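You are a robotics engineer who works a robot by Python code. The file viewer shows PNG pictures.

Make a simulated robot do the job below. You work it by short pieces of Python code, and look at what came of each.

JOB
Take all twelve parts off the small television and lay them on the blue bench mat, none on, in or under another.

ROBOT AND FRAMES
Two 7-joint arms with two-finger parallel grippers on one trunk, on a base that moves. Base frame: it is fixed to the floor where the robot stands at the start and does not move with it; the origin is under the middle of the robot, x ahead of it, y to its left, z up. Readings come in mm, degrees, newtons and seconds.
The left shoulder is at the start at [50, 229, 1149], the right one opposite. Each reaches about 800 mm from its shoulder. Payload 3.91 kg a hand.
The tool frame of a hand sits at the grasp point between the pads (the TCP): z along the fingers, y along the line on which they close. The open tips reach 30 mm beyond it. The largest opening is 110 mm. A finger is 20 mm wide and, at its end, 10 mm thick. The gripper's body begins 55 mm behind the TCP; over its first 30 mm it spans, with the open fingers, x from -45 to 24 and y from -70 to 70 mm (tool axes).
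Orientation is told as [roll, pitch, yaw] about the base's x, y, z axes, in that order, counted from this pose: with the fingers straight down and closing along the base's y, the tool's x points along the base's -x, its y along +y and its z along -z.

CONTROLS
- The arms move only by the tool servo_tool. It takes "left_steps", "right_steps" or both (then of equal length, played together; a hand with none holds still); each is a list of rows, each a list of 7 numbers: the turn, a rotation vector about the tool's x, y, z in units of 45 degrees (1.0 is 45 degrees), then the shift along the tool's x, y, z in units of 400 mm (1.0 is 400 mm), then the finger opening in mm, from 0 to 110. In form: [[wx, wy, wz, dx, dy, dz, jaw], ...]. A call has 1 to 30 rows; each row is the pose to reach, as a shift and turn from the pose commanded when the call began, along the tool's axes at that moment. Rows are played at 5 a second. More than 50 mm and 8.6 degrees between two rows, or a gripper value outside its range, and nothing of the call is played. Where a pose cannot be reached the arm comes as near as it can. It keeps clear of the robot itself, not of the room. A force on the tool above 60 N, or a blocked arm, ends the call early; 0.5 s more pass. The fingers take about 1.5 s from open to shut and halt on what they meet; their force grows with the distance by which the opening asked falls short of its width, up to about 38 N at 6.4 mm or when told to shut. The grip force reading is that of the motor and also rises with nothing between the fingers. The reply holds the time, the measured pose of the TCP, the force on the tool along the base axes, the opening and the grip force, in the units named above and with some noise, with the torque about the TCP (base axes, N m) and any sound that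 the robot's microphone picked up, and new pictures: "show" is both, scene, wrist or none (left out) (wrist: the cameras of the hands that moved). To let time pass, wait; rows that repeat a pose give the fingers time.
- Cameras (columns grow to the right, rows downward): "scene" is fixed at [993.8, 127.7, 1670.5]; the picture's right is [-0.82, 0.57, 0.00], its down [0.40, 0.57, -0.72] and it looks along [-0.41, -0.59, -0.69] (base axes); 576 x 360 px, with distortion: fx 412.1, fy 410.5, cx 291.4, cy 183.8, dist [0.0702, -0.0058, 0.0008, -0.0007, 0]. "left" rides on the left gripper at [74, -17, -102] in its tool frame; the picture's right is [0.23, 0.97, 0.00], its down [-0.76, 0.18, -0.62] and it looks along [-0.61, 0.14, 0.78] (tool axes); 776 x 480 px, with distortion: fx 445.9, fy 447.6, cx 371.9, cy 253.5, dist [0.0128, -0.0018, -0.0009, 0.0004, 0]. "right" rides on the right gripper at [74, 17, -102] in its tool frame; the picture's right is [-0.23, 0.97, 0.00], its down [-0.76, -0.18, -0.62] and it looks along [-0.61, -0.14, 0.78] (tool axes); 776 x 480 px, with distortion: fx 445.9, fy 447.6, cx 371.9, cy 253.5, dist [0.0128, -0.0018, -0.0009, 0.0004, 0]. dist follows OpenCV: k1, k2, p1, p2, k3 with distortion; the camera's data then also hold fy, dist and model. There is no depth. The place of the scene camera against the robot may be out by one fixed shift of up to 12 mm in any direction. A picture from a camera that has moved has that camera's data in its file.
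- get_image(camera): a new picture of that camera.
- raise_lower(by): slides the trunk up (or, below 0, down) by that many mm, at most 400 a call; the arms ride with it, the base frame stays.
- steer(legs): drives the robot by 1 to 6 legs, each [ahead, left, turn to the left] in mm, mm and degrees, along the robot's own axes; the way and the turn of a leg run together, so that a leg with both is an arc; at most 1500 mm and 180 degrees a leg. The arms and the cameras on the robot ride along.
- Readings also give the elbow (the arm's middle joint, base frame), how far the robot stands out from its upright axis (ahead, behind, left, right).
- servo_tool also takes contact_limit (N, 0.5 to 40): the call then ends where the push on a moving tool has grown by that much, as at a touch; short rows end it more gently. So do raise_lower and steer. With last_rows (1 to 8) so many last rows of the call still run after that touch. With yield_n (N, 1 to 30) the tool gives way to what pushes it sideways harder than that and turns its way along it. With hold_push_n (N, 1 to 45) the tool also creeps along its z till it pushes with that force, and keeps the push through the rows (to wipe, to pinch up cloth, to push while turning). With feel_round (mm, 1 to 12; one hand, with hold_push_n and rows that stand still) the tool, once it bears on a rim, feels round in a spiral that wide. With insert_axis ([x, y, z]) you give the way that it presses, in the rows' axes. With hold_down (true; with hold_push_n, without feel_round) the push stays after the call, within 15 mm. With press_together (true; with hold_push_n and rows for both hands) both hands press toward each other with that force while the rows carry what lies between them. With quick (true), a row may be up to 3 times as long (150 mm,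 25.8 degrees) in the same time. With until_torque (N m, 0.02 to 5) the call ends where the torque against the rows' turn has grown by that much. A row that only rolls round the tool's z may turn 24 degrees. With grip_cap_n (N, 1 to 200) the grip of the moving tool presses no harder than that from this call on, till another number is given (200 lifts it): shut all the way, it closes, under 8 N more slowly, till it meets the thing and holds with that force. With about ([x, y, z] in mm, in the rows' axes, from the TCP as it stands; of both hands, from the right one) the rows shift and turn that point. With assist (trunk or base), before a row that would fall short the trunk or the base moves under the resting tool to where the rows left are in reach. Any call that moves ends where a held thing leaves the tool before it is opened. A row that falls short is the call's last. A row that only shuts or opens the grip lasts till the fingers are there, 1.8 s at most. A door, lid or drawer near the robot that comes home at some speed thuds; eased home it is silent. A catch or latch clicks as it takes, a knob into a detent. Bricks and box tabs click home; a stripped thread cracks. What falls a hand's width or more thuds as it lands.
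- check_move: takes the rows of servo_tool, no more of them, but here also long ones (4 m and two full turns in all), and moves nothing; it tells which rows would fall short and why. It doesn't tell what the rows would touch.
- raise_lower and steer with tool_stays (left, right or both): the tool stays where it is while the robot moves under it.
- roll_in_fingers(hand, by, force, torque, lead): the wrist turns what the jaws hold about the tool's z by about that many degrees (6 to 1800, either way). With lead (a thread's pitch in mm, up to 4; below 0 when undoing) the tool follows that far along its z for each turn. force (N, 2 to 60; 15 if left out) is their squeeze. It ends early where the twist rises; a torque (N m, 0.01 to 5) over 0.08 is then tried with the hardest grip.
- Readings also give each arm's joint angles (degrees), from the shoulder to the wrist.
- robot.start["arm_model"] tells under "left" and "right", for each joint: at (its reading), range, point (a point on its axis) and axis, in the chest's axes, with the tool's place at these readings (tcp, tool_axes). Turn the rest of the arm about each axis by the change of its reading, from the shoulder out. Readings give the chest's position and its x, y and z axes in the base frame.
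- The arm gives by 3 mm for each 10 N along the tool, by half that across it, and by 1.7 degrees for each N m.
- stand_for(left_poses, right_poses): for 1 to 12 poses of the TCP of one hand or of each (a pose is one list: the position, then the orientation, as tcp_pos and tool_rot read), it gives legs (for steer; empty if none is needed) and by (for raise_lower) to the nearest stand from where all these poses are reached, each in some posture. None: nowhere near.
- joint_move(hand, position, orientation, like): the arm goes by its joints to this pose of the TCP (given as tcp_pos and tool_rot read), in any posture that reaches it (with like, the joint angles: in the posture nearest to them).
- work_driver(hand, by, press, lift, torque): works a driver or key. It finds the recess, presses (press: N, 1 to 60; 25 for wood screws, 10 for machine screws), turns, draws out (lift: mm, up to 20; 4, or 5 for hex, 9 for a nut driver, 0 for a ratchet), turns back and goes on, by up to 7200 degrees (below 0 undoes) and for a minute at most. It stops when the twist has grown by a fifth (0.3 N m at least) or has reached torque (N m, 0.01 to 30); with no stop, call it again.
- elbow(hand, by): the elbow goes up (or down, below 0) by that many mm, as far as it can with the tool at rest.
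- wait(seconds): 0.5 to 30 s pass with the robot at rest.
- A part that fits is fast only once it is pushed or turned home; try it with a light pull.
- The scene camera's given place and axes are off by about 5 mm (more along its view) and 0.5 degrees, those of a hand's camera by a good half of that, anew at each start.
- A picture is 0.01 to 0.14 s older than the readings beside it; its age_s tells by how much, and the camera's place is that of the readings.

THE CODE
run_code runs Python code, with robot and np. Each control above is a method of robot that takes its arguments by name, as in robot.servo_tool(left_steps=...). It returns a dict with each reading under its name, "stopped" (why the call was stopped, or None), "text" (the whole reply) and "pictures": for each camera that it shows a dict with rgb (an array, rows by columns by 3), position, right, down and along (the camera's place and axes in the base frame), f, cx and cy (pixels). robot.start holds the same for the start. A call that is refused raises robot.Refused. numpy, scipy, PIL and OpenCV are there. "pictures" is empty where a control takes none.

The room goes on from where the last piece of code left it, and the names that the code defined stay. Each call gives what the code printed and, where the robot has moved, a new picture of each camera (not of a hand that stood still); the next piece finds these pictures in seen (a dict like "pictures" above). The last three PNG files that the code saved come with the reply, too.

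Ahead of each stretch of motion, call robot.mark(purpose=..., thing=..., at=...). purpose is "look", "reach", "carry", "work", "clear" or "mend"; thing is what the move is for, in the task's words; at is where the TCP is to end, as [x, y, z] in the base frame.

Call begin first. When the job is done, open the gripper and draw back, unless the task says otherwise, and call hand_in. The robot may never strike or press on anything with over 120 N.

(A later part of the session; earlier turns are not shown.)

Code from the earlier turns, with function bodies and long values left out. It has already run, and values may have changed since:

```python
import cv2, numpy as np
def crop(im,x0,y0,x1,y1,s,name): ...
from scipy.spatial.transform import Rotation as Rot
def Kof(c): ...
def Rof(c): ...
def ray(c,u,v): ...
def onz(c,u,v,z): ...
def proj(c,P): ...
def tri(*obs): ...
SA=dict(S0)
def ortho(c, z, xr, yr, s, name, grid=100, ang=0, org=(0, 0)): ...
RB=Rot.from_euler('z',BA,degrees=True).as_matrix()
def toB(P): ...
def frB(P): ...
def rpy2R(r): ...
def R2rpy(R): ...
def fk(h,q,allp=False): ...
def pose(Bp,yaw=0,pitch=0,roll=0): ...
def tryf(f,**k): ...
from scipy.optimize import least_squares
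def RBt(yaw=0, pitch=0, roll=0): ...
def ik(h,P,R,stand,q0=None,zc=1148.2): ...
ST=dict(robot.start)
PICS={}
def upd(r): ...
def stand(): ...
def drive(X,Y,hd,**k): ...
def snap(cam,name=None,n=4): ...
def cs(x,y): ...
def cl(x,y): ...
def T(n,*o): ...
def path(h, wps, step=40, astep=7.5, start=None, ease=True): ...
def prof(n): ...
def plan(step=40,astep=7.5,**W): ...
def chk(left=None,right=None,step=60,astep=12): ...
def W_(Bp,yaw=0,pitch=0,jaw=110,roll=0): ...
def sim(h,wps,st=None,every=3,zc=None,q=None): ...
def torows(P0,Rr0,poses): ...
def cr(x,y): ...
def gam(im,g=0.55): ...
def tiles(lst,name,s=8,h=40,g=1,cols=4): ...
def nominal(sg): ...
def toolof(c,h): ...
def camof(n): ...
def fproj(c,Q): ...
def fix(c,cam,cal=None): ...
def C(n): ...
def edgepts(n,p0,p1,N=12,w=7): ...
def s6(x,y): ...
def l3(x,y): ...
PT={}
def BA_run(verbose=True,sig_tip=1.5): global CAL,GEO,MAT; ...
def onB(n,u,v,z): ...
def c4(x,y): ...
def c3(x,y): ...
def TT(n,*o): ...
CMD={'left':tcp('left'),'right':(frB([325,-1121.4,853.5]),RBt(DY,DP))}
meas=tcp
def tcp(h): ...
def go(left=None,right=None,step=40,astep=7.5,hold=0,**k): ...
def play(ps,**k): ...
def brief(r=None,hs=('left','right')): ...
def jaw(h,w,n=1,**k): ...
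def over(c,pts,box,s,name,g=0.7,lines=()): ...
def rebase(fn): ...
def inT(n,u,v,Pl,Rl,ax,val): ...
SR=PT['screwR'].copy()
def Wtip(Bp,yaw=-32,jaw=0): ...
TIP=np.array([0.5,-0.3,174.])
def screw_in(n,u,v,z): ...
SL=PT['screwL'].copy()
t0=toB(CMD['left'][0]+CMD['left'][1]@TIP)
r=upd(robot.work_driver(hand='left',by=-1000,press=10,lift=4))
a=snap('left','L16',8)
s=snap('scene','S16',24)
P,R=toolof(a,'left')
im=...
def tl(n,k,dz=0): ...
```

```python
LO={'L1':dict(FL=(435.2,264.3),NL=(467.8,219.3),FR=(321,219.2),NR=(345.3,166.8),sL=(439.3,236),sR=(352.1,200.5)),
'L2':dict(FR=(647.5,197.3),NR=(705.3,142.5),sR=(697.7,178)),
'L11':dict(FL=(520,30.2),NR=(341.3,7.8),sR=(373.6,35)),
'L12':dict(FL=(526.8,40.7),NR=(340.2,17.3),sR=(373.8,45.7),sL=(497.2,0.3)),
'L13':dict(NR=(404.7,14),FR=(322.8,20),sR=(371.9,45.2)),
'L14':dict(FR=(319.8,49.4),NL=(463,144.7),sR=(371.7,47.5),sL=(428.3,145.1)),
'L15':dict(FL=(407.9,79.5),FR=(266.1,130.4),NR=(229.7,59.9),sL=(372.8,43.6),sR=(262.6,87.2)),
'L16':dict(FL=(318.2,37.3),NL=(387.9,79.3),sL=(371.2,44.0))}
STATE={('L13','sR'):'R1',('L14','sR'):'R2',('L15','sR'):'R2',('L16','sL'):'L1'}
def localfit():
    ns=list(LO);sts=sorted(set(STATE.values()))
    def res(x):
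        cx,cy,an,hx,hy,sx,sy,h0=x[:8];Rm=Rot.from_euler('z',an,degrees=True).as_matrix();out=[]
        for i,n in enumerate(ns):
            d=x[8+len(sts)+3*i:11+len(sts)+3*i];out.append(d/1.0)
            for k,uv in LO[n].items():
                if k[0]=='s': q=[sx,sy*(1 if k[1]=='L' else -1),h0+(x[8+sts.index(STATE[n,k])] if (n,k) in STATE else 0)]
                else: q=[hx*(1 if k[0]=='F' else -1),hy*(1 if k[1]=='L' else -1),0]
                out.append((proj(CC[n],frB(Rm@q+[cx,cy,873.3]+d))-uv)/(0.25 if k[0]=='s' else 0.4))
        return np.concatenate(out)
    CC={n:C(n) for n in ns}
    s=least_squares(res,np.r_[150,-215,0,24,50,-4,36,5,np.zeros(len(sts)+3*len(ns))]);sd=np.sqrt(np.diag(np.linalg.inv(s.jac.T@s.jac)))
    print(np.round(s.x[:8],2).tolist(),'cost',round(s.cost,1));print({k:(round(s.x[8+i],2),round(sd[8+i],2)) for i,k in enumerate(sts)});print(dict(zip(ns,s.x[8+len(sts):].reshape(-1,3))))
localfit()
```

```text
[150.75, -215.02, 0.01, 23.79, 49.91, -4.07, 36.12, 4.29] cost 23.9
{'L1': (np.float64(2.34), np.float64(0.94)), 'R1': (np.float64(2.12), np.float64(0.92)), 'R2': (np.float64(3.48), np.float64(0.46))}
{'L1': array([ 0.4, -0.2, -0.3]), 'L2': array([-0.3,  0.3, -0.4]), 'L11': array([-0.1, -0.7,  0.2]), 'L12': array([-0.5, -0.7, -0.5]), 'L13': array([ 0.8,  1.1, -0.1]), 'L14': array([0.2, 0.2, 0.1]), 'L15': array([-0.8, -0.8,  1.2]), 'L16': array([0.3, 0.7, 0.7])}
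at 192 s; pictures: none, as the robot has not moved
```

```python
TURN={'sR':1728,'sL':948}
def undo(key,by,n,thing):
    robot.mark(purpose='work',thing=thing,at=CMD['left'][0].tolist());t0=ST['t']
    r=upd(robot.work_driver(hand='left',by=-by,press=10,lift=4));CMD['left']=meas('left');brief(r,('left',))
    TURN[key]=TURN.get(key,0)+abs(r.get('turned',0) or 0)
    a=snap('left','L'+n,8);s=snap('scene','S'+n,16);P,R=toolof(a,'left');print('dt',round(ST['t']-t0),'total',TURN[key],'expect',round(TURN[key]/360*.7,1),'tip',toB(P+R@TIP));return r
undo('sL',2000,'17','stand screw')
def show(n,base,ks):
    tiles([(PICS['L'+n],372,45)]+[tl('L'+n,k) for k in ks]+[(PICS['S'+n],*proj(C('S'),frB(base+[0,0,4])))],'a.png',14,12,0.8,4)
show('17',SL,['plateFL','plateNL'])
```

```text
> turned: -910.0
left B [ 146.9 -178.  1058.1] rpyB [ 0.  -0.6 90.5] err [0. 0. 0.] [-1.1 -1.2  0.9] F [-0.1 -0.  -0.6] M [0.04, 0.02, 0.0] w 28.7 g 37.9 q [30, 137, -56, 126, 117, -58, 117]
dt 45 total 1858.0 expect 3.6 tip [ 147.2 -176.7  884.1]
at 237 s; pictures: scene, left, a.png
```

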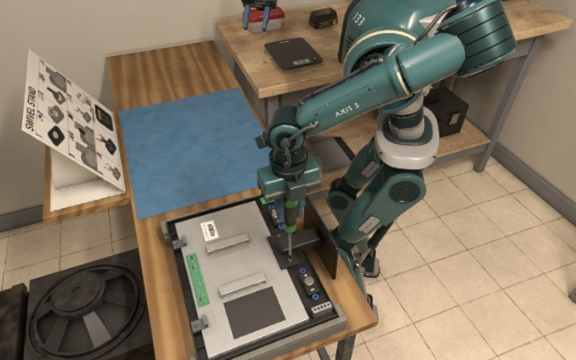

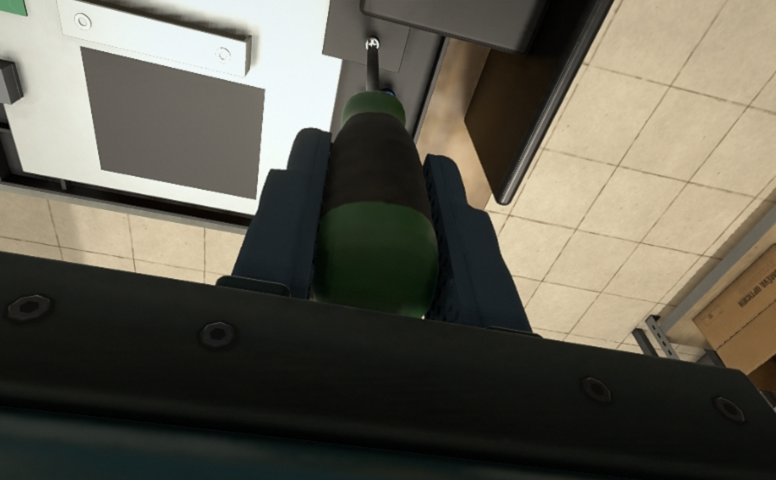

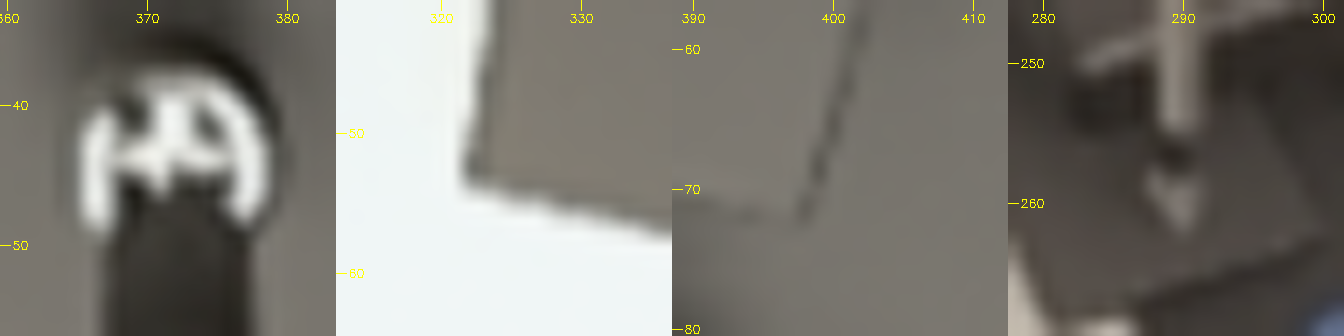

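```python
LO['L17']=dict(FL=(321.4,53.7),NL=(398,72.7),sL=(371.9,44.4));STATE['L17','sL']='L2';localfit()
r=undo('sL',2000,'18','stand screw')
show('18',SL,['plateFL','plateNL'])
```

```text
[150.9, -214.92, 0.0, 23.81, 49.93, -4.08, 36.13, 4.28] cost 25.1
{'L1': (np.float64(2.34), np.float64(0.94)), 'L2': (np.float64(2.86), np.float64(0.93)), 'R1': (np.float64(2.09), np.float64(0.92)), 'R2': (np.float64(3.49), np.float64(0.46))}
{'L1': array([ 0.3, -0.3, -0.4]), 'L2': array([-0.4,  0.3, -0.5]), 'L11': array([-0.2, -0.7,  0.1]), 'L12': array([-0.6, -0.7, -0.6]), 'L13': array([ 0.7,  1.1, -0.2]), 'L14': array([0.1, 0.2, 0. ]), 'L15': array([-1. , -0.9,  1.1]), 'L16': array([0.1, 0.6, 0.6]), 'L17': array([1. , 0.6, 0.5])}
STOPPED it comes no further out
  > turned: -729.0
  > stopped: it comes no further out
left B [ 145.1 -179.5 1058.9] rpyB [-0.1 -0.5 74.5] err [0. 0. 0.] [ 1.  -0.2  0.6] F [ 0.8 -0.3 -1.2] M [0.01, 0.01, 0.01] w 28.7 g 37.1 q [32, 136, -56, 126, 116, -59, 102]
dt 38 total 2587.0 expect 5.0 tip [ 145.9 -178.6  884.9]
at 275 s; pictures: scene, left, a.png
```

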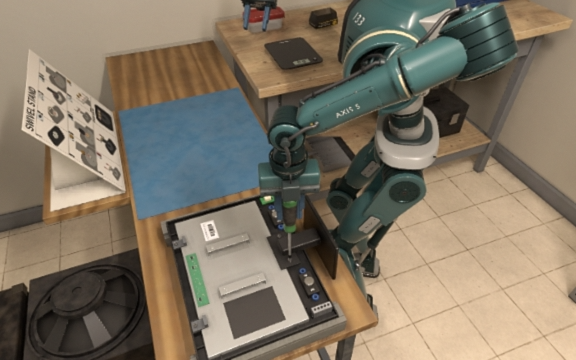

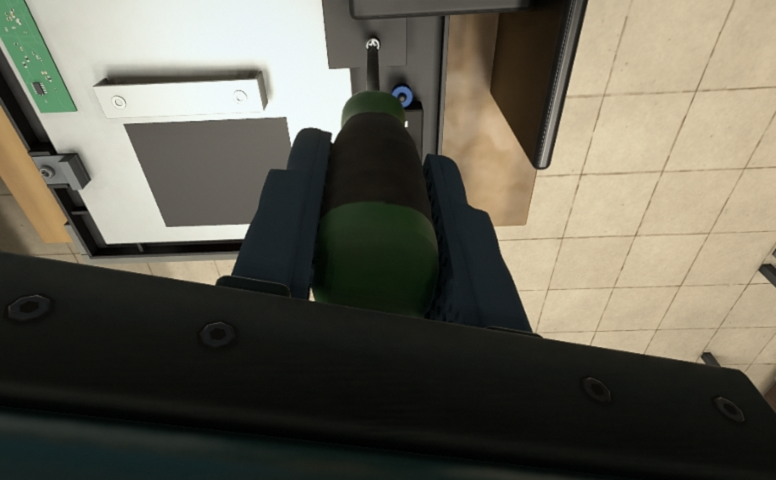

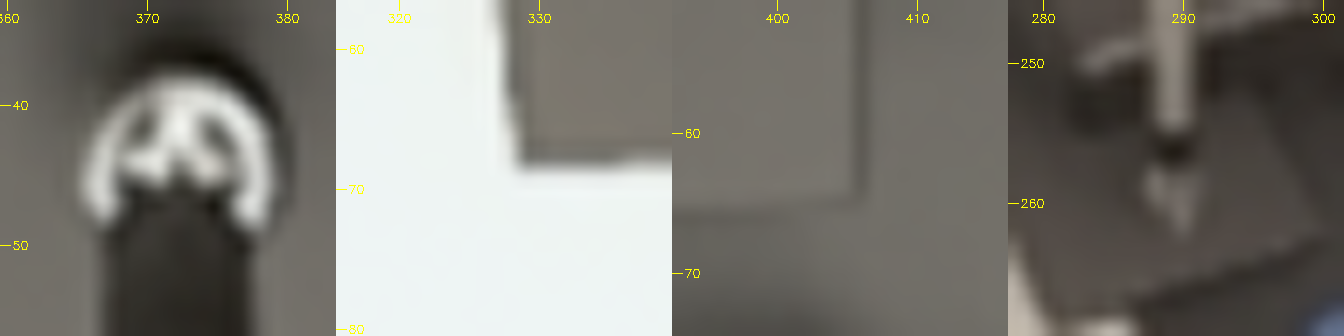

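```python
LO['L18']=dict(FL=(328.5,68.8),NL=(406,65),sL=(372.1,44.3));STATE['L18','sL']='L3';localfit()
SRt=np.array([146.6,-251.0,881.2]);t0=toB(CMD['left'][0]+CMD['left'][1]@TIP)
robot.mark(purpose='mend',thing='stand screw',at=Wtip(SRt+[0,0,8])[0].tolist())
go(left=[Wtip(t0+[0,0,14],70),Wtip(t0+[0,-14,30],45),Wtip(SRt+[0,10,32],0),Wtip(SRt+[0,0,21],-25),Wtip(SRt+[0,0,8],-32)],step=20)
def aim(n,z):
    a=snap('left','L'+n,6);s=snap('scene','S'+n,16);P,R=toolof(a,'left');t=P+R@TIP;d=toB(t)[2]-z;print('tip',toB(t),'above',round(d,1))
    over(C('L'+n),[t,t+[0,0,-d]],(345,15,400,70),14,'a.png')
aim('19',881.2)
tiles([(SA,279,236),(PICS['S19'],279,236),(SA,290,258),(PICS['S19'],290,258)],'b.png',24,7,0.7,4)
```

```text
[150.79, -214.97, 0.01, 23.82, 49.93, -4.05, 36.13, 4.25] cost 26.6
{'L1': (np.float64(2.44), np.float64(0.94)), 'L2': (np.float64(2.93), np.float64(0.93)), 'L3': (np.float64(0.04), np.float64(0.94)), 'R1': (np.float64(2.11), np.float64(0.92)), 'R2': (np.float64(3.47), np.float64(0.46))}
{'L1': array([ 0.4, -0.2, -0.3]), 'L2': array([-0.4,  0.3, -0.5]), 'L11': array([-0.1, -0.7,  0.1]), 'L12': array([-0.5, -0.7, -0.6]), 'L13': array([ 0.7,  1.1, -0.2]), 'L14': array([0.1, 0.2, 0. ]), 'L15': array([-0.9, -0.9,  1.1]), 'L16': array([0.2, 0.6, 0.6]), 'L17': array([1.1, 0.6, 0.5]), 'L18': array([-0.8, -0.4,  0. ])}
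left B [ 147.8 -251.7 1064.9] rpyB [ -0.2   0.1 -31.9] err [ 0.6 -0.7  1.7] [2.2 0.  1.6] F [-0.2 -0.1 -1.2] M [0.02, 0.0, -0.06] w 28.7 g 37.9 q [41, 121, -47, 131, 107, -74, 16]
tip [ 146.7 -252.   890.9] above 9.7
at 278 s; pictures: scene, left, a.png, b.png
```

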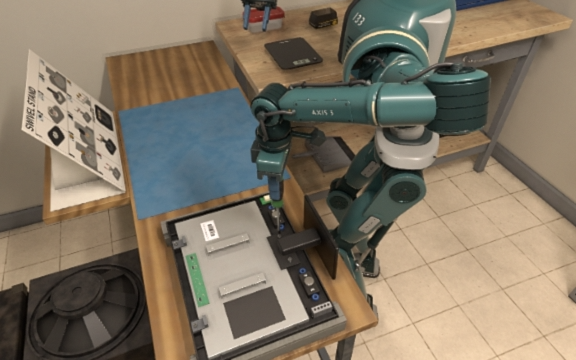

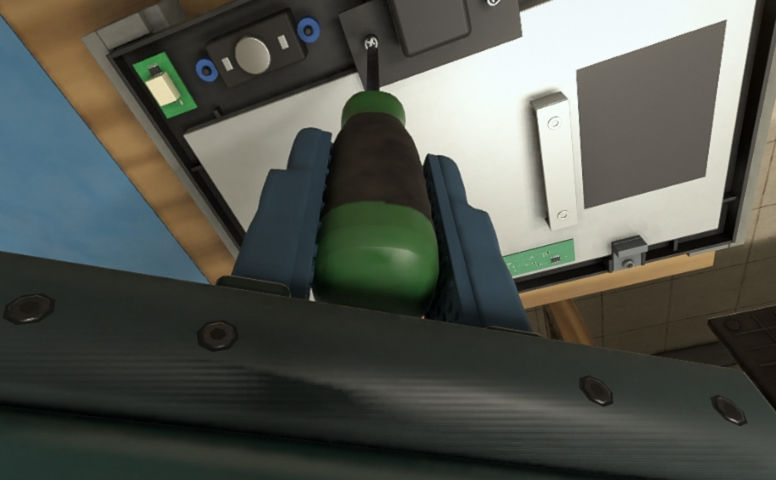

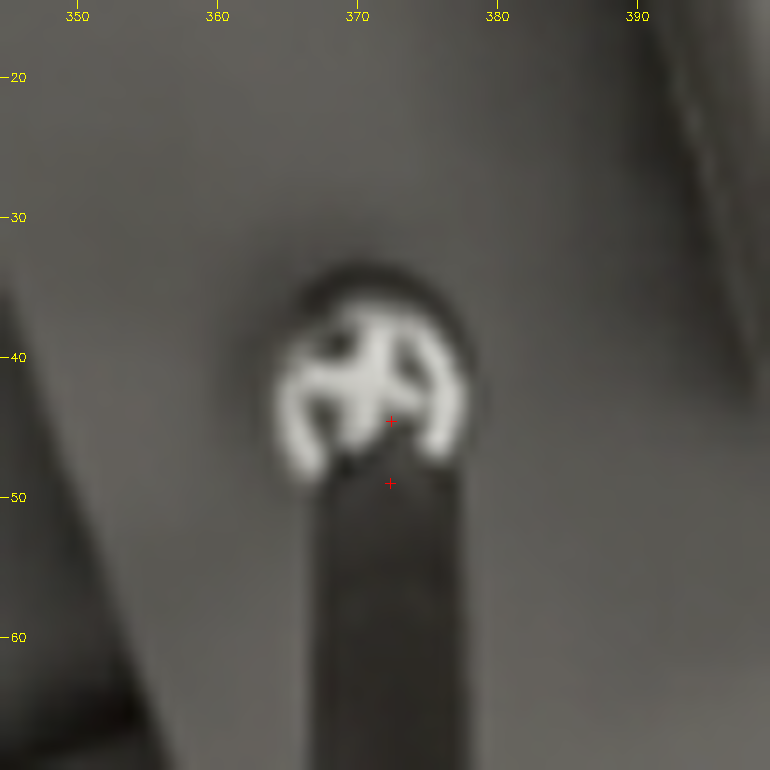

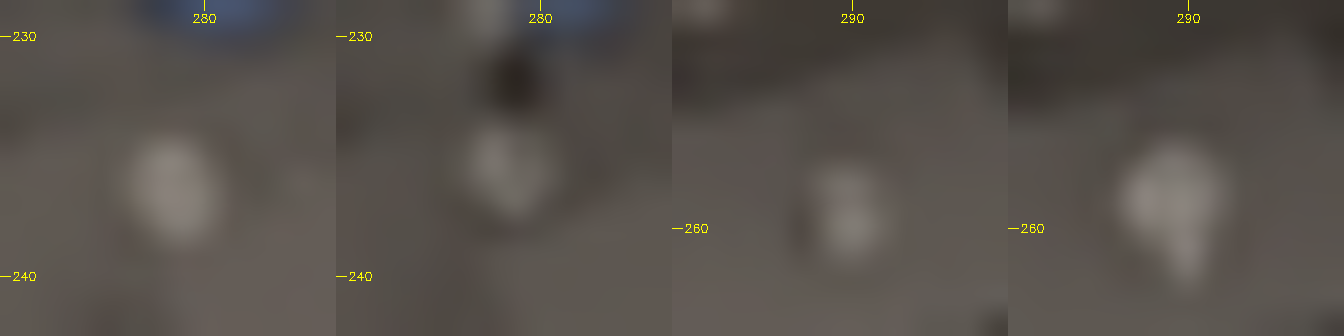

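```python
r=undo('sR',2000,'20','stand screw')
show('20',SRt-[0,0,4],['plateFR','plateNR'])
```

```text
> turned: -755.0
left B [ 146.8 -250.7 1057.2] rpyB [  0.2  -0.5 103. ] err [0. 0. 0.] [ 0.9 -1.7  2.3] F [ 0.8 -0.1 -0.4] M [0.01, 0.01, -0.01] w 28.7 g 38.0 q [23, 132, -41, 131, 115, -60, 146]
dt 65 total 2483.0 expect 4.8 tip [ 146.4 -249.9  883.2]
at 343 s; pictures: scene, left, a.png
```

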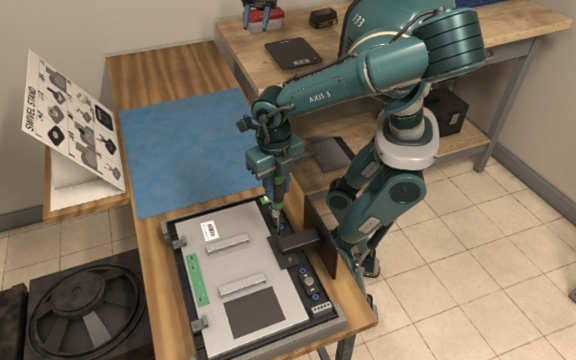

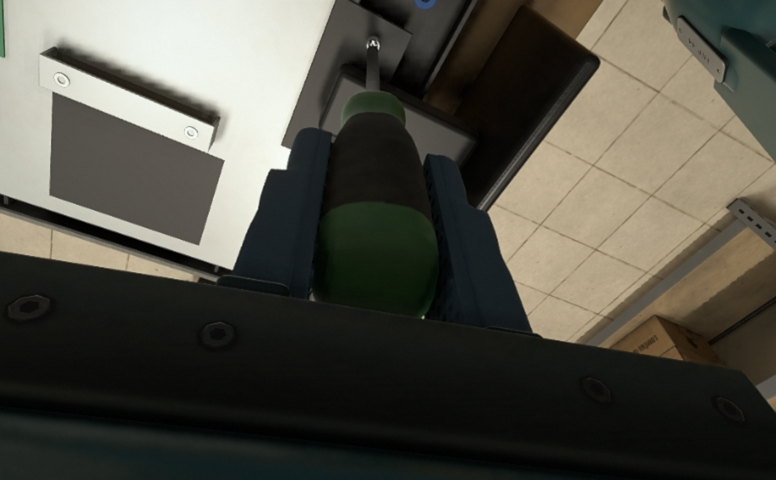

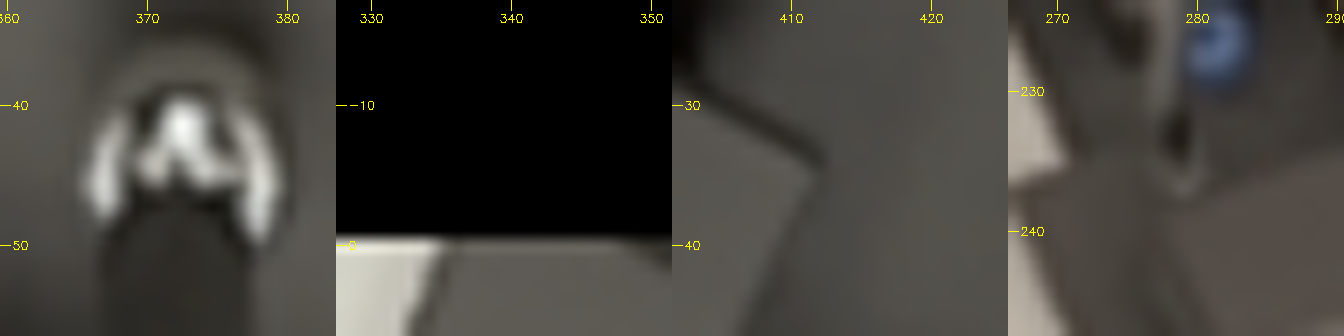

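```python
print(onB('L14',12,140,876.5),onB('L18',46,172,876.5),onB('L19',628,264,876.5),onB('S',175.3,243.7,876.5),onB('S',195.2,324.7,876.5))
FR=np.array([381.5,-326,876.5]);t0=toB(CMD['left'][0]+CMD['left'][1]@TIP)
w=[Wtip(t0+[0,0,16],100),Wtip(t0+[25,-8,38],80),Wtip(FR+[-25,8,42],-15),Wtip(FR+[0,0,24],-32)]
r=chk(left=w)
if 'short' not in r['text']:
    robot.mark(purpose='carry',thing='screwdriver',at=w[-1][0].tolist())
    go(left=w,step=30);aim('21',876.5)
```

```text
[ 383.1 -325.3  876.5] [ 381.5 -105.5  876.5] [ 380.2 -106.   876.5] [ 382.8 -324.5  876.5] [ 381.3 -103.6  876.5]
13 every row is in reach
left B [ 382.  -326.2 1075.2] rpyB [  0.1   0.  -31.6] err [-0.1 -0.2  0.7] [0.2 0.8 2.1] F [-0.1 -0.2 -0.8] M [0.02, 0.0, -0.01] w 28.7 g 37.8 q [-45, 124, 27, 73, 120, -77, 0]
tip [ 381.5 -325.9  901.2] above 24.7
at 348 s; pictures: scene, left, a.png
```

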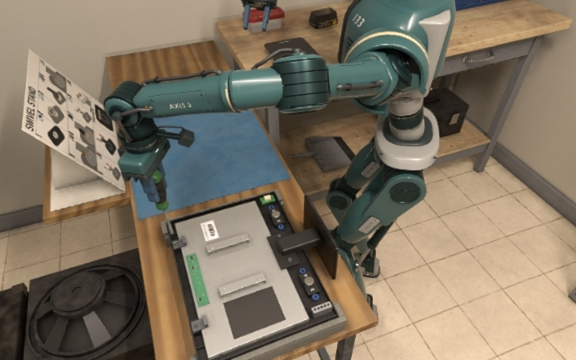

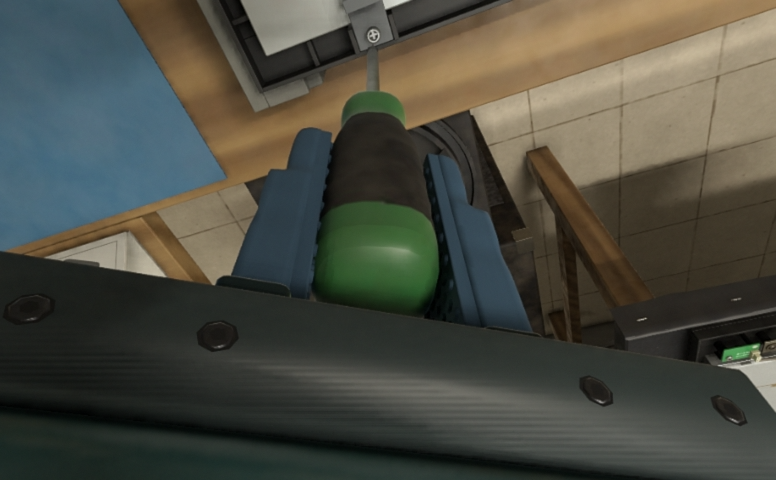

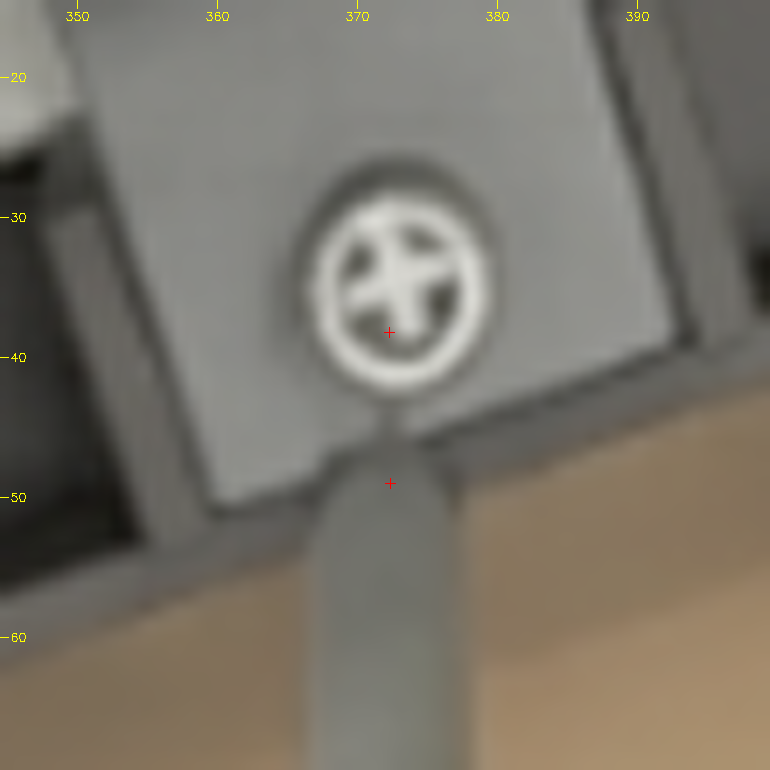

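```python
TIP=np.array([1.3,-0.4,174.])
def settip(n,u,v,z,yaw=-32,gap=7):
    tg=onB('L'+n,u,v,z);off=(toolof(PICS['L'+n],'left')[0]-CMD['left'][0])@RB;print('screw',tg)
    go(left=[Wtip(tg-off+[0,0,gap],yaw)],step=12);return tg
robot.mark(purpose='work',thing='clip screw',at=Wtip(FR)[0].tolist())
FR=settip('21',373,35.2,876.5);aim('22',876.5)
r=undo('fR',7200,'23','clip screw');print(toB(ST['left_elbow']))
tiles([(PICS['L23'],372,45),(PICS['S23'],175,243)],'b.png',14,20,0.8,4)
```

```text
screw [ 380.  -325.   876.5]
left B [ 382.5 -325.8 1056.7] rpyB [  0.2  -0.  -31.5] err [ 1.1 -0.7 -0.1] [ 0.2 -0.6  1.9] F [-0.3 -0.8 -0.6] M [-0.01, -0.02, -0.01] w 28.7 g 38.0 q [-46, 124, 26, 74, 120, -74, 1]
tip [ 381.6 -325.1  882.7] above 6.2
  > turned: -948.0
left B [ 381.  -322.8 1057. ] rpyB [ -0.   -0.7 112.9] err [0. 0. 0.] [-0.2 -0.3  0.6] F [-0.7 -0.5 -0.1] M [-0.01, -0.02, -0.03] w 28.7 g 38.2 q [-42, 131, 12, 74, 132, -68, 140]
dt 58 total 948.0 expect 1.8 tip [ 381.1 -322.   882.9]
[ 120.9 -210.8 1351. ]
at 407 s; pictures: scene, left, a.png, b.png
```

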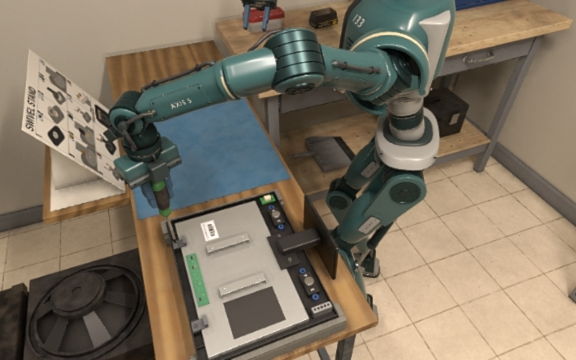

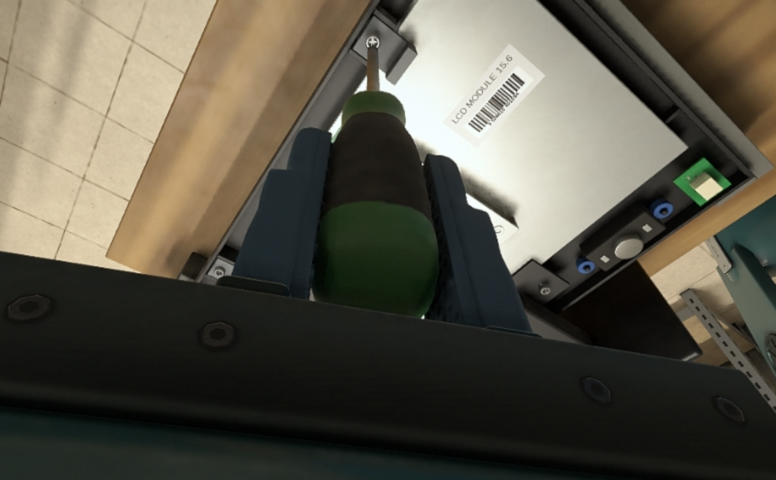

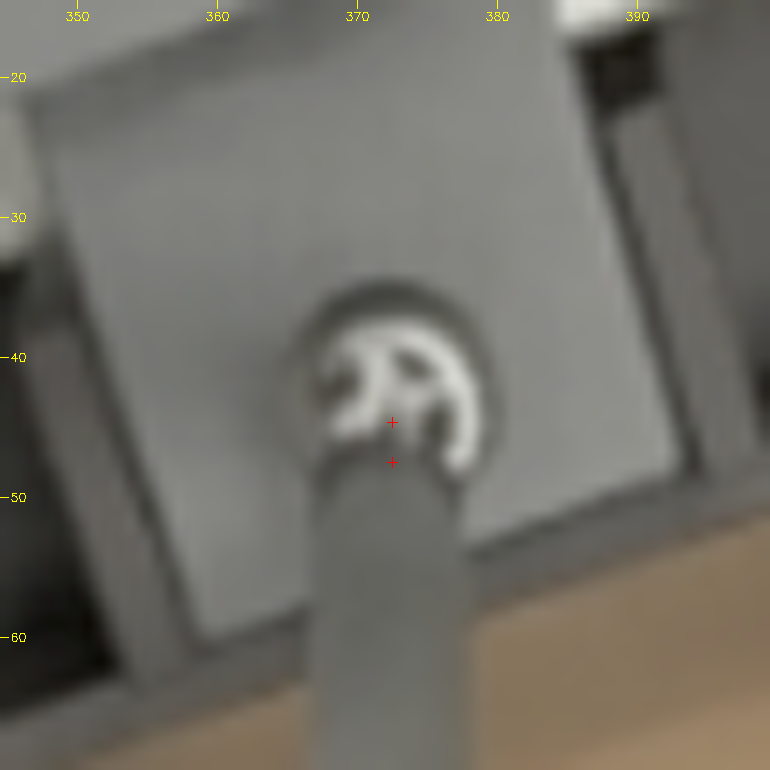

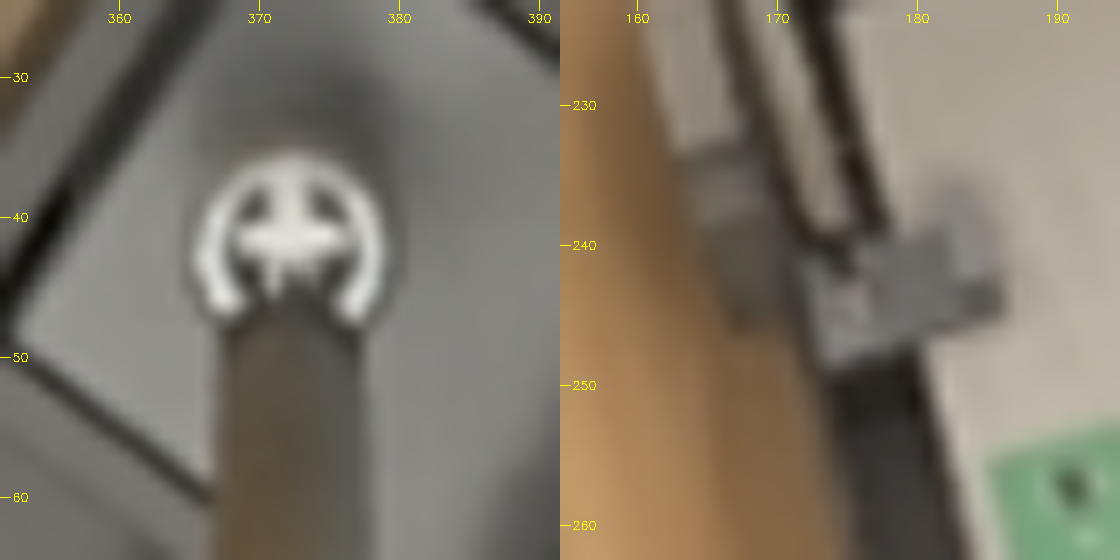

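```python
P,R=CMD['left'];play({'left':[(P+R@[1.8,0,0],R,0)]})
r=undo('fR',7200,'24','clip screw')
tiles([(PICS['L24'],372,45),(PICS['S24'],175,243)],'b.png',14,20,0.8,4)
```

```text
left B [ 381.  -325.2 1058. ] rpyB [  0.   -0.6 113. ] err [-0.7 -0.7  1. ] [-0.9 -0.3  0.3] F [ 0.6  0.4 -0.9] M [0.01, 0.01, 0.01] w 28.7 g 37.5 q [-43, 129, 17, 74, 128, -70, 142]
  > turned: -191.0
left B [ 380.6 -320.9 1058.9] rpyB [  0.1  -0.2 127.3] err [0. 0. 0.] [-1.4 -1.8 -0.2] F [ 0.4  0.8 -1.2] M [0.01, 0.01, -0.03] w 28.7 g 38.3 q [-41, 133, 8, 74, 136, -66, 152]
dt 51 total 1139.0 expect 2.2 tip [ 380.9 -321.4  884.9]
at 458 s; pictures: scene, left, b.png
```

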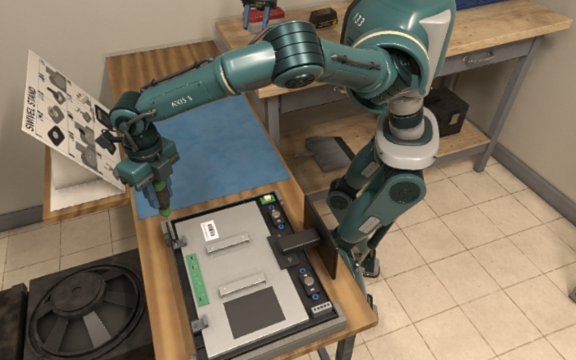

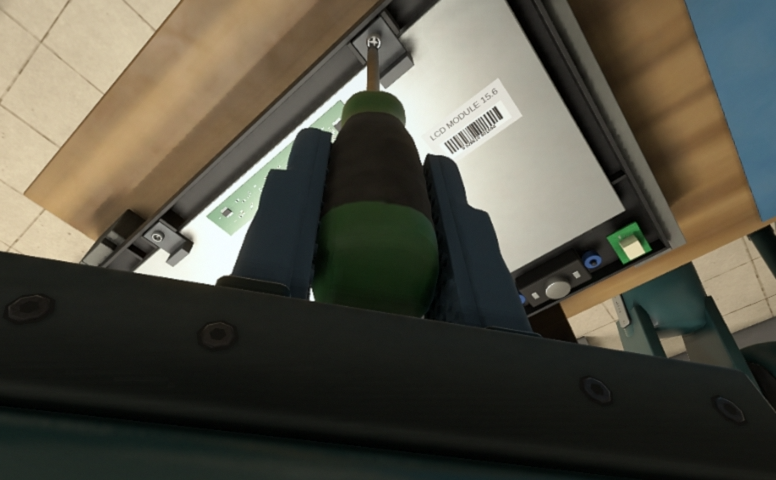

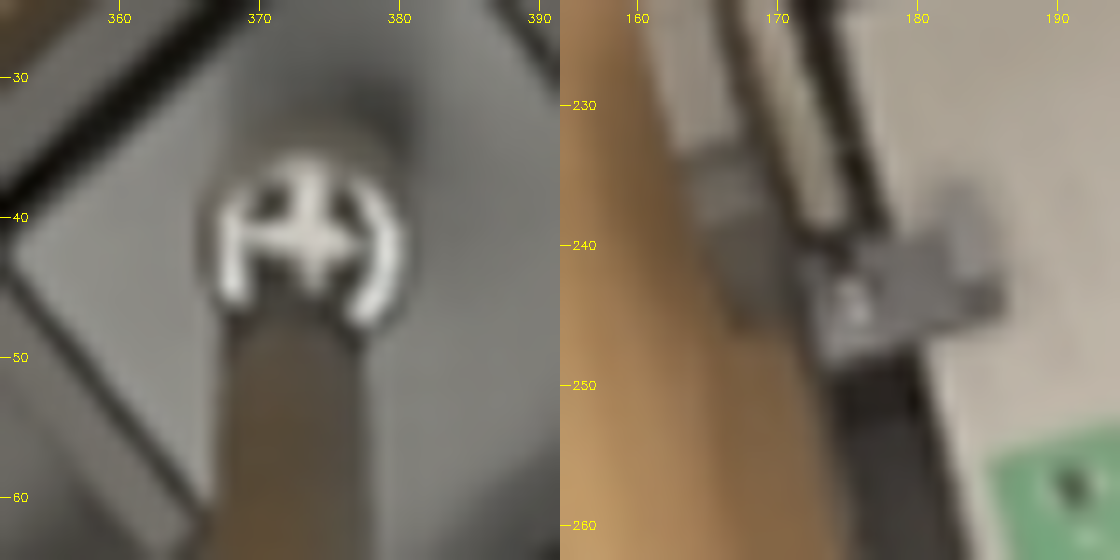

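```python
r=undo('fR',7200,'25','clip screw');print(r['text'][-300:])
tiles([(PICS['L25'],372,45),(PICS['S25'],175,243)],'b.png',14,20,0.8,4)
```

```text
STOPPED it comes no further out
  > turned: -545.0
  > stopped: it comes no further out
left B [ 379.4 -323.8 1057.7] rpyB [ -0.3  -0.6 119.7] err [0. 0. 0.] [ 2.3 -1.2  0.8] F [-0.4  0.1 -0.3] M [-0.03, -0.04, -0.02] w 28.7 g 37.6 q [-42, 132, 11, 74, 132, -67, 147]
dt 25 total 1684.0 expect 3.3 tip [ 380.3 -322.9  883.7]
runk travel left (down, up): [-430.0, 73.0]
robot x, y, heading: [189.2, -545.3, -45.2]
stands out: [580.0, 295.0, 559.0, 569.0]
chest position: [189.7, -542.9, 1209.5]
chest axes: [[0.7035, -0.7107, -0.0001], [0.7107, 0.7035, 0.0], [0.0001, 0.0, 1.0]]
turned: -545.0
stopped: it comes no further out
at 483 s; pictures: scene, left, b.png
```

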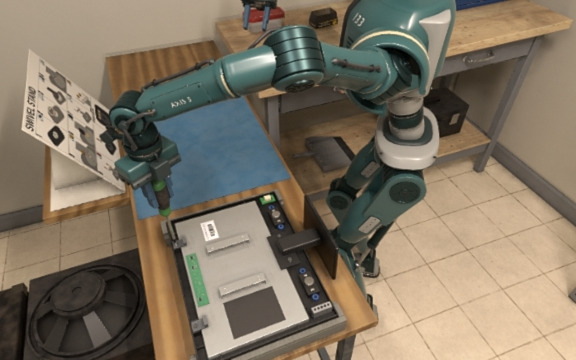

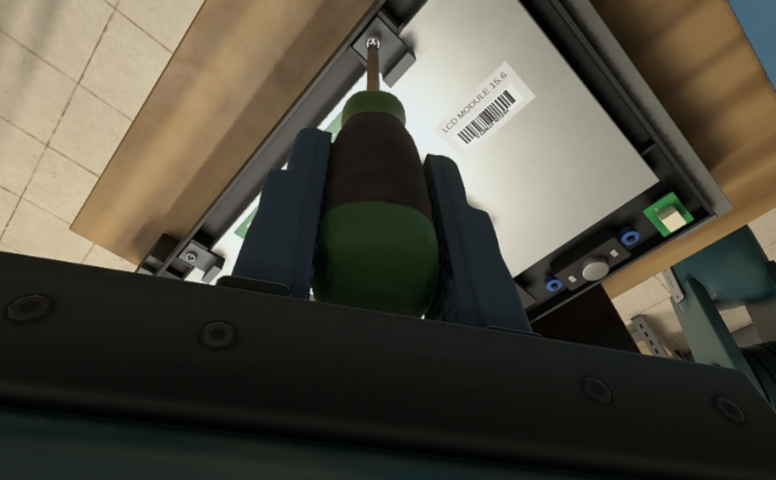

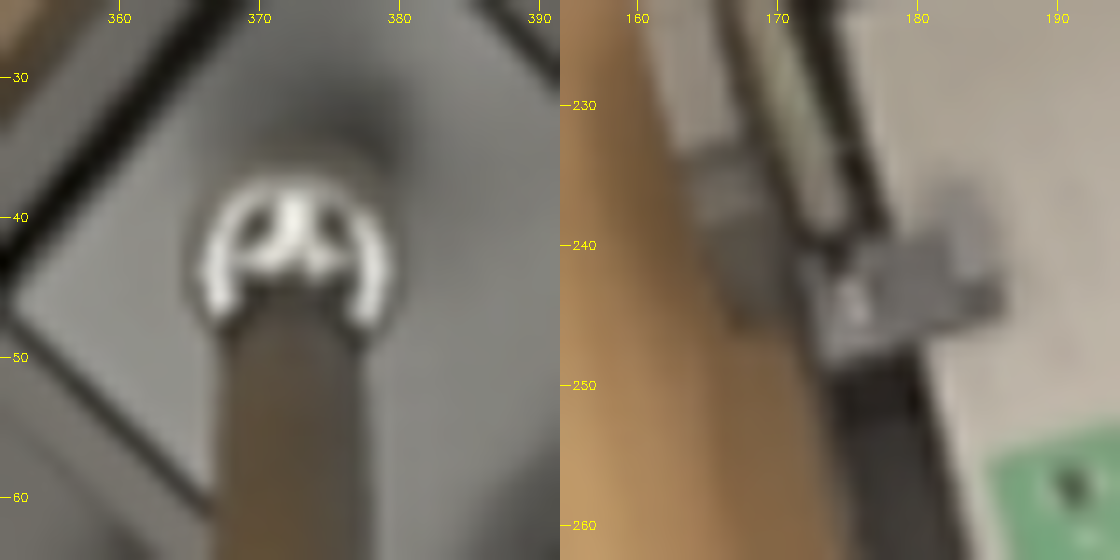

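```python
print(onB('L24',157,237,876.5))
FL=np.array([380.8,-105,876.5]);t0=toB(CMD['left'][0]+CMD['left'][1]@TIP)
w=[Wtip(t0+[0,0,15],116),Wtip(t0+[0,25,32],95),Wtip(FL+[0,-22,36],0),Wtip(FL+[0,0,22],-20)]
r=chk(left=w)
if 'short' not in r['text']:
    robot.mark(purpose='carry',thing='screwdriver',at=w[-1][0].tolist())
    go(left=w,step=30,astep=8);aim('26',876.5)
tiles([(SA,175,243),(PICS['S26'],175,243)],'b.png',24,12,0.8,4)
```

```text
[ 381.7 -100.3  876.5]
13 every row is in reach
left B [ 385.  -103.9 1073.7] rpyB [ -0.2   0.1 -20.5] err [2.8 1.2 1.2] [ 2.5  2.  -0.2] F [ 0.3  0.7 -1.1] M [-0.06, -0.02, 0.03] w 28.7 g 38.4 q [-34, 105, 22, 54, 108, -87, -18]
tip [ 383.2 -104.2  899.7] above 23.2
at 487 s; pictures: scene, left, a.png, b.png
```

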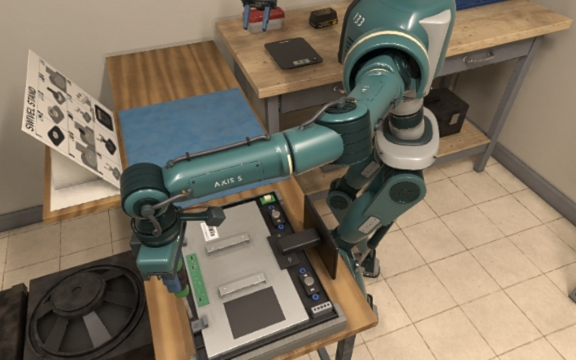

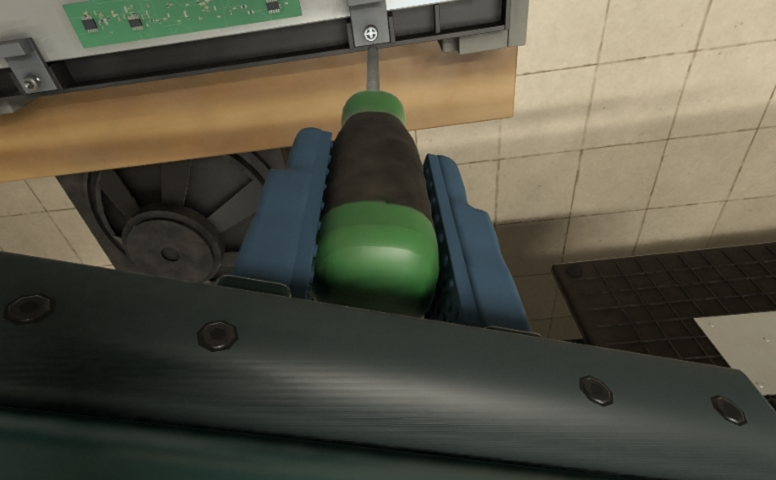

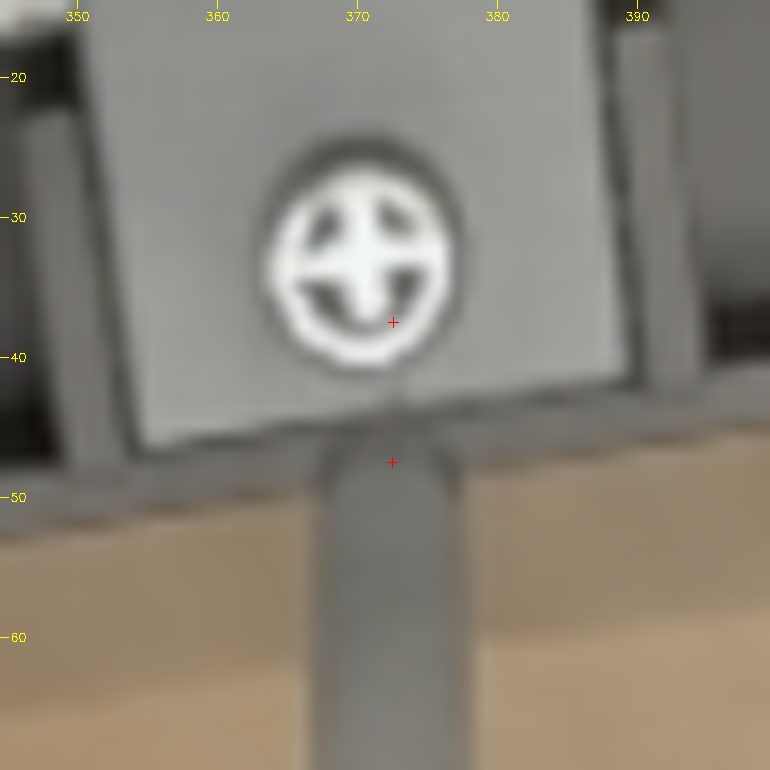

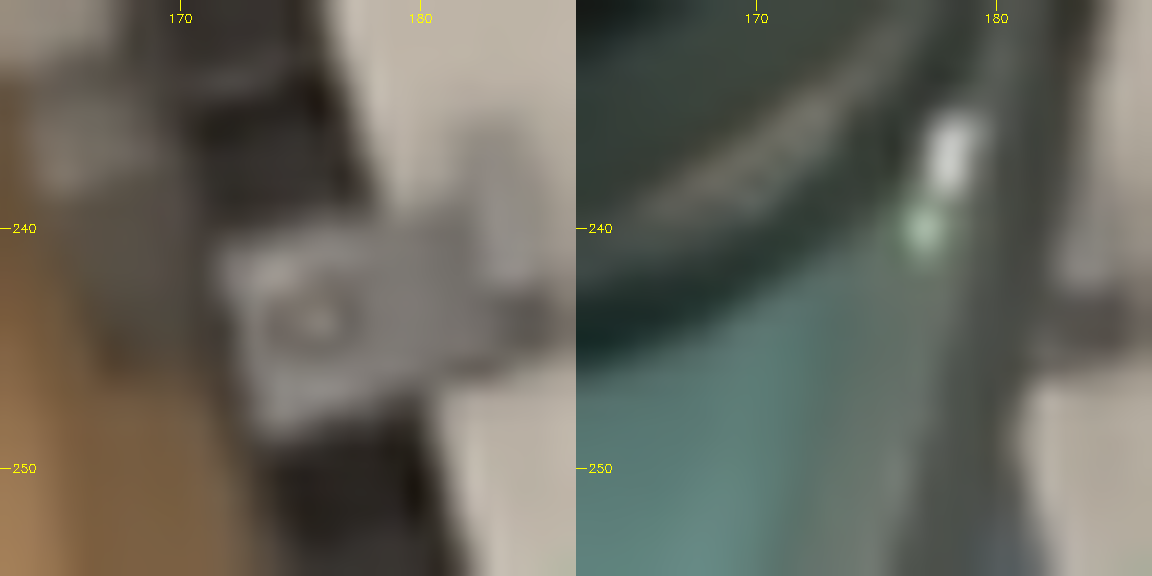

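```python
robot.mark(purpose='work',thing='clip screw',at=Wtip(FL,-20)[0].tolist())
FL=settip('26',370.2,33.4,876.5,-20,6);aim('27',876.5)
r=undo('fL',7200,'28','clip screw');print(toB(ST['left_elbow']))
tiles([(PICS['L28'],372,45),(PICS['S28'],195,324),(PICS['L26'],30,82)],'b.png',12,20,0.8,4)
```

```text
screw [ 380.7 -105.3  876.5]
left B [ 381.6 -107.9 1055. ] rpyB [ -0.1   0.  -20.3] err [ 2.3 -1.3 -0.3] [ 2.5 -0.4 -1.1] F [ 0.1 -0.2 -1. ] M [-0.01, -0.0, 0.03] w 28.7 g 37.8 q [-34, 104, 21, 57, 107, -85, -16]
tip [ 380. -108.  881.] above 4.5
  > turned: -778.0
left B [ 379.5 -101.3 1056.2] rpyB [  0.3  -0.4 123.2] err [0. 0. 0.] [ 1.7 -0.3  0.9] F [ 0.7  0.6 -1.1] M [0.01, -0.03, 0.01] w 28.7 g 37.9 q [-31, 107, 12, 56, 114, -82, 126]
dt 54 total 778.0 expect 1.5 tip [ 379.  -101.8  882.2]
[  82.7 -107.8 1283.7]
at 542 s; pictures: scene, left, a.png, b.png
```

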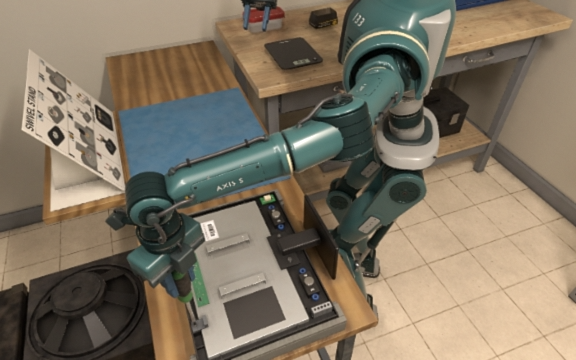

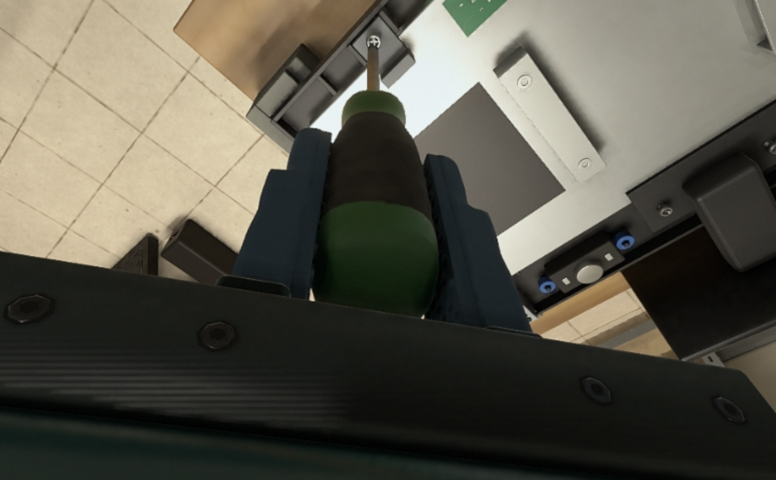

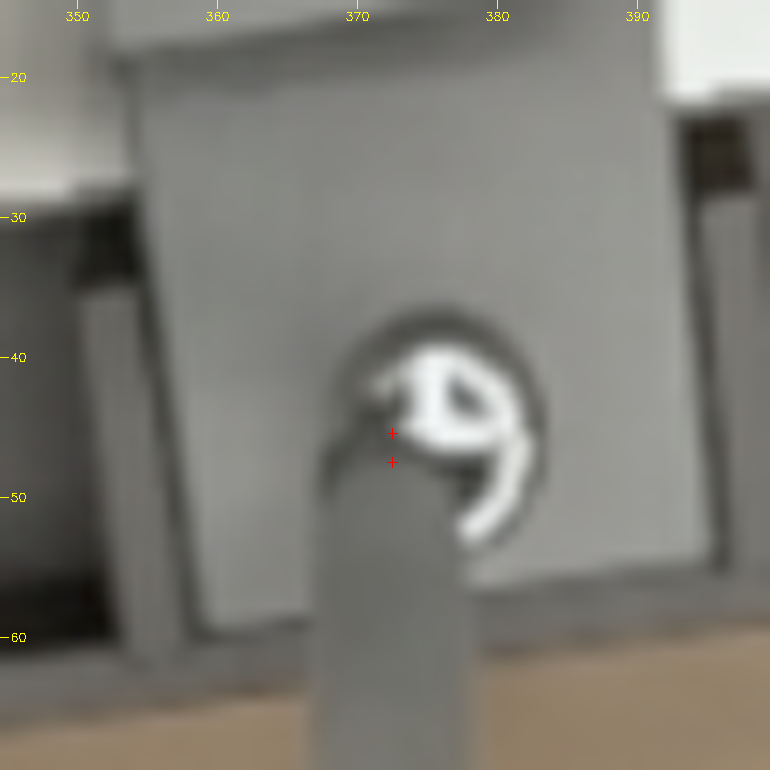

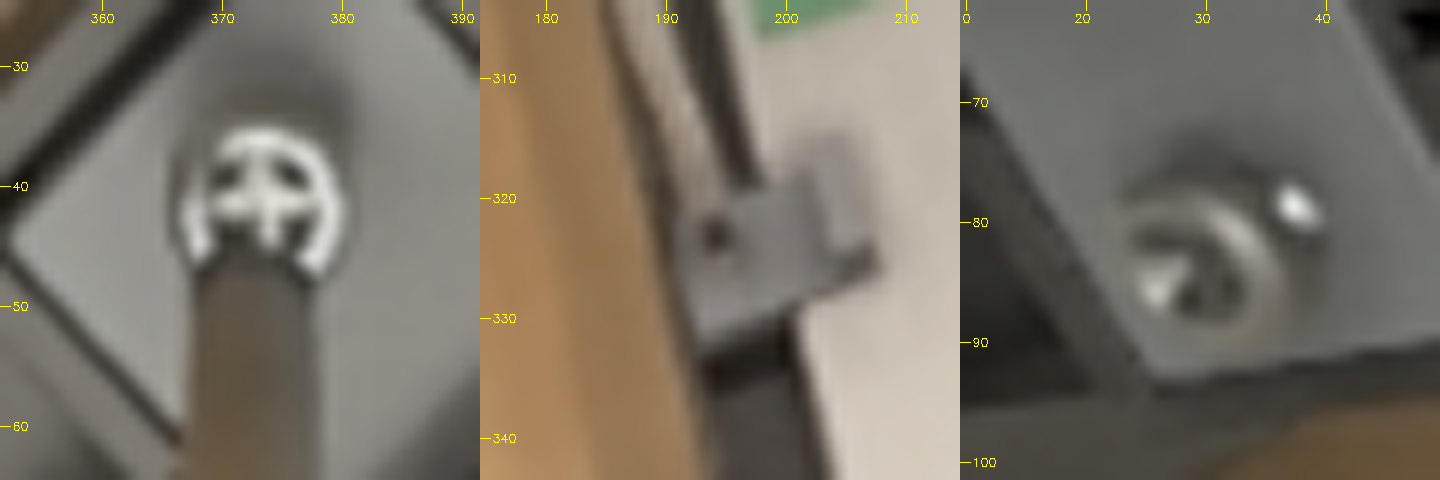

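```python
r=undo('fL',7200,'29','clip screw')
tiles([(PICS['L29'],372,45),(PICS['S29'],195,324)],'b.png',12,20,0.8,4)
```

```text
> turned: -913.0
left B [ 379.8 -102.3 1058.8] rpyB [  0.3  -0.5 103.8] err [0. 0. 0.] [ 0.5 -0.  -0.2] F [ 0.2 -0.1 -0.3] M [0.0, -0.05, 0.02] w 28.7 g 38.0 q [-31, 107, 12, 56, 113, -83, 106]
dt 52 total 1691.0 expect 3.3 tip [ 379.3 -102.2  884.8]
at 594 s; pictures: scene, left, b.png
```

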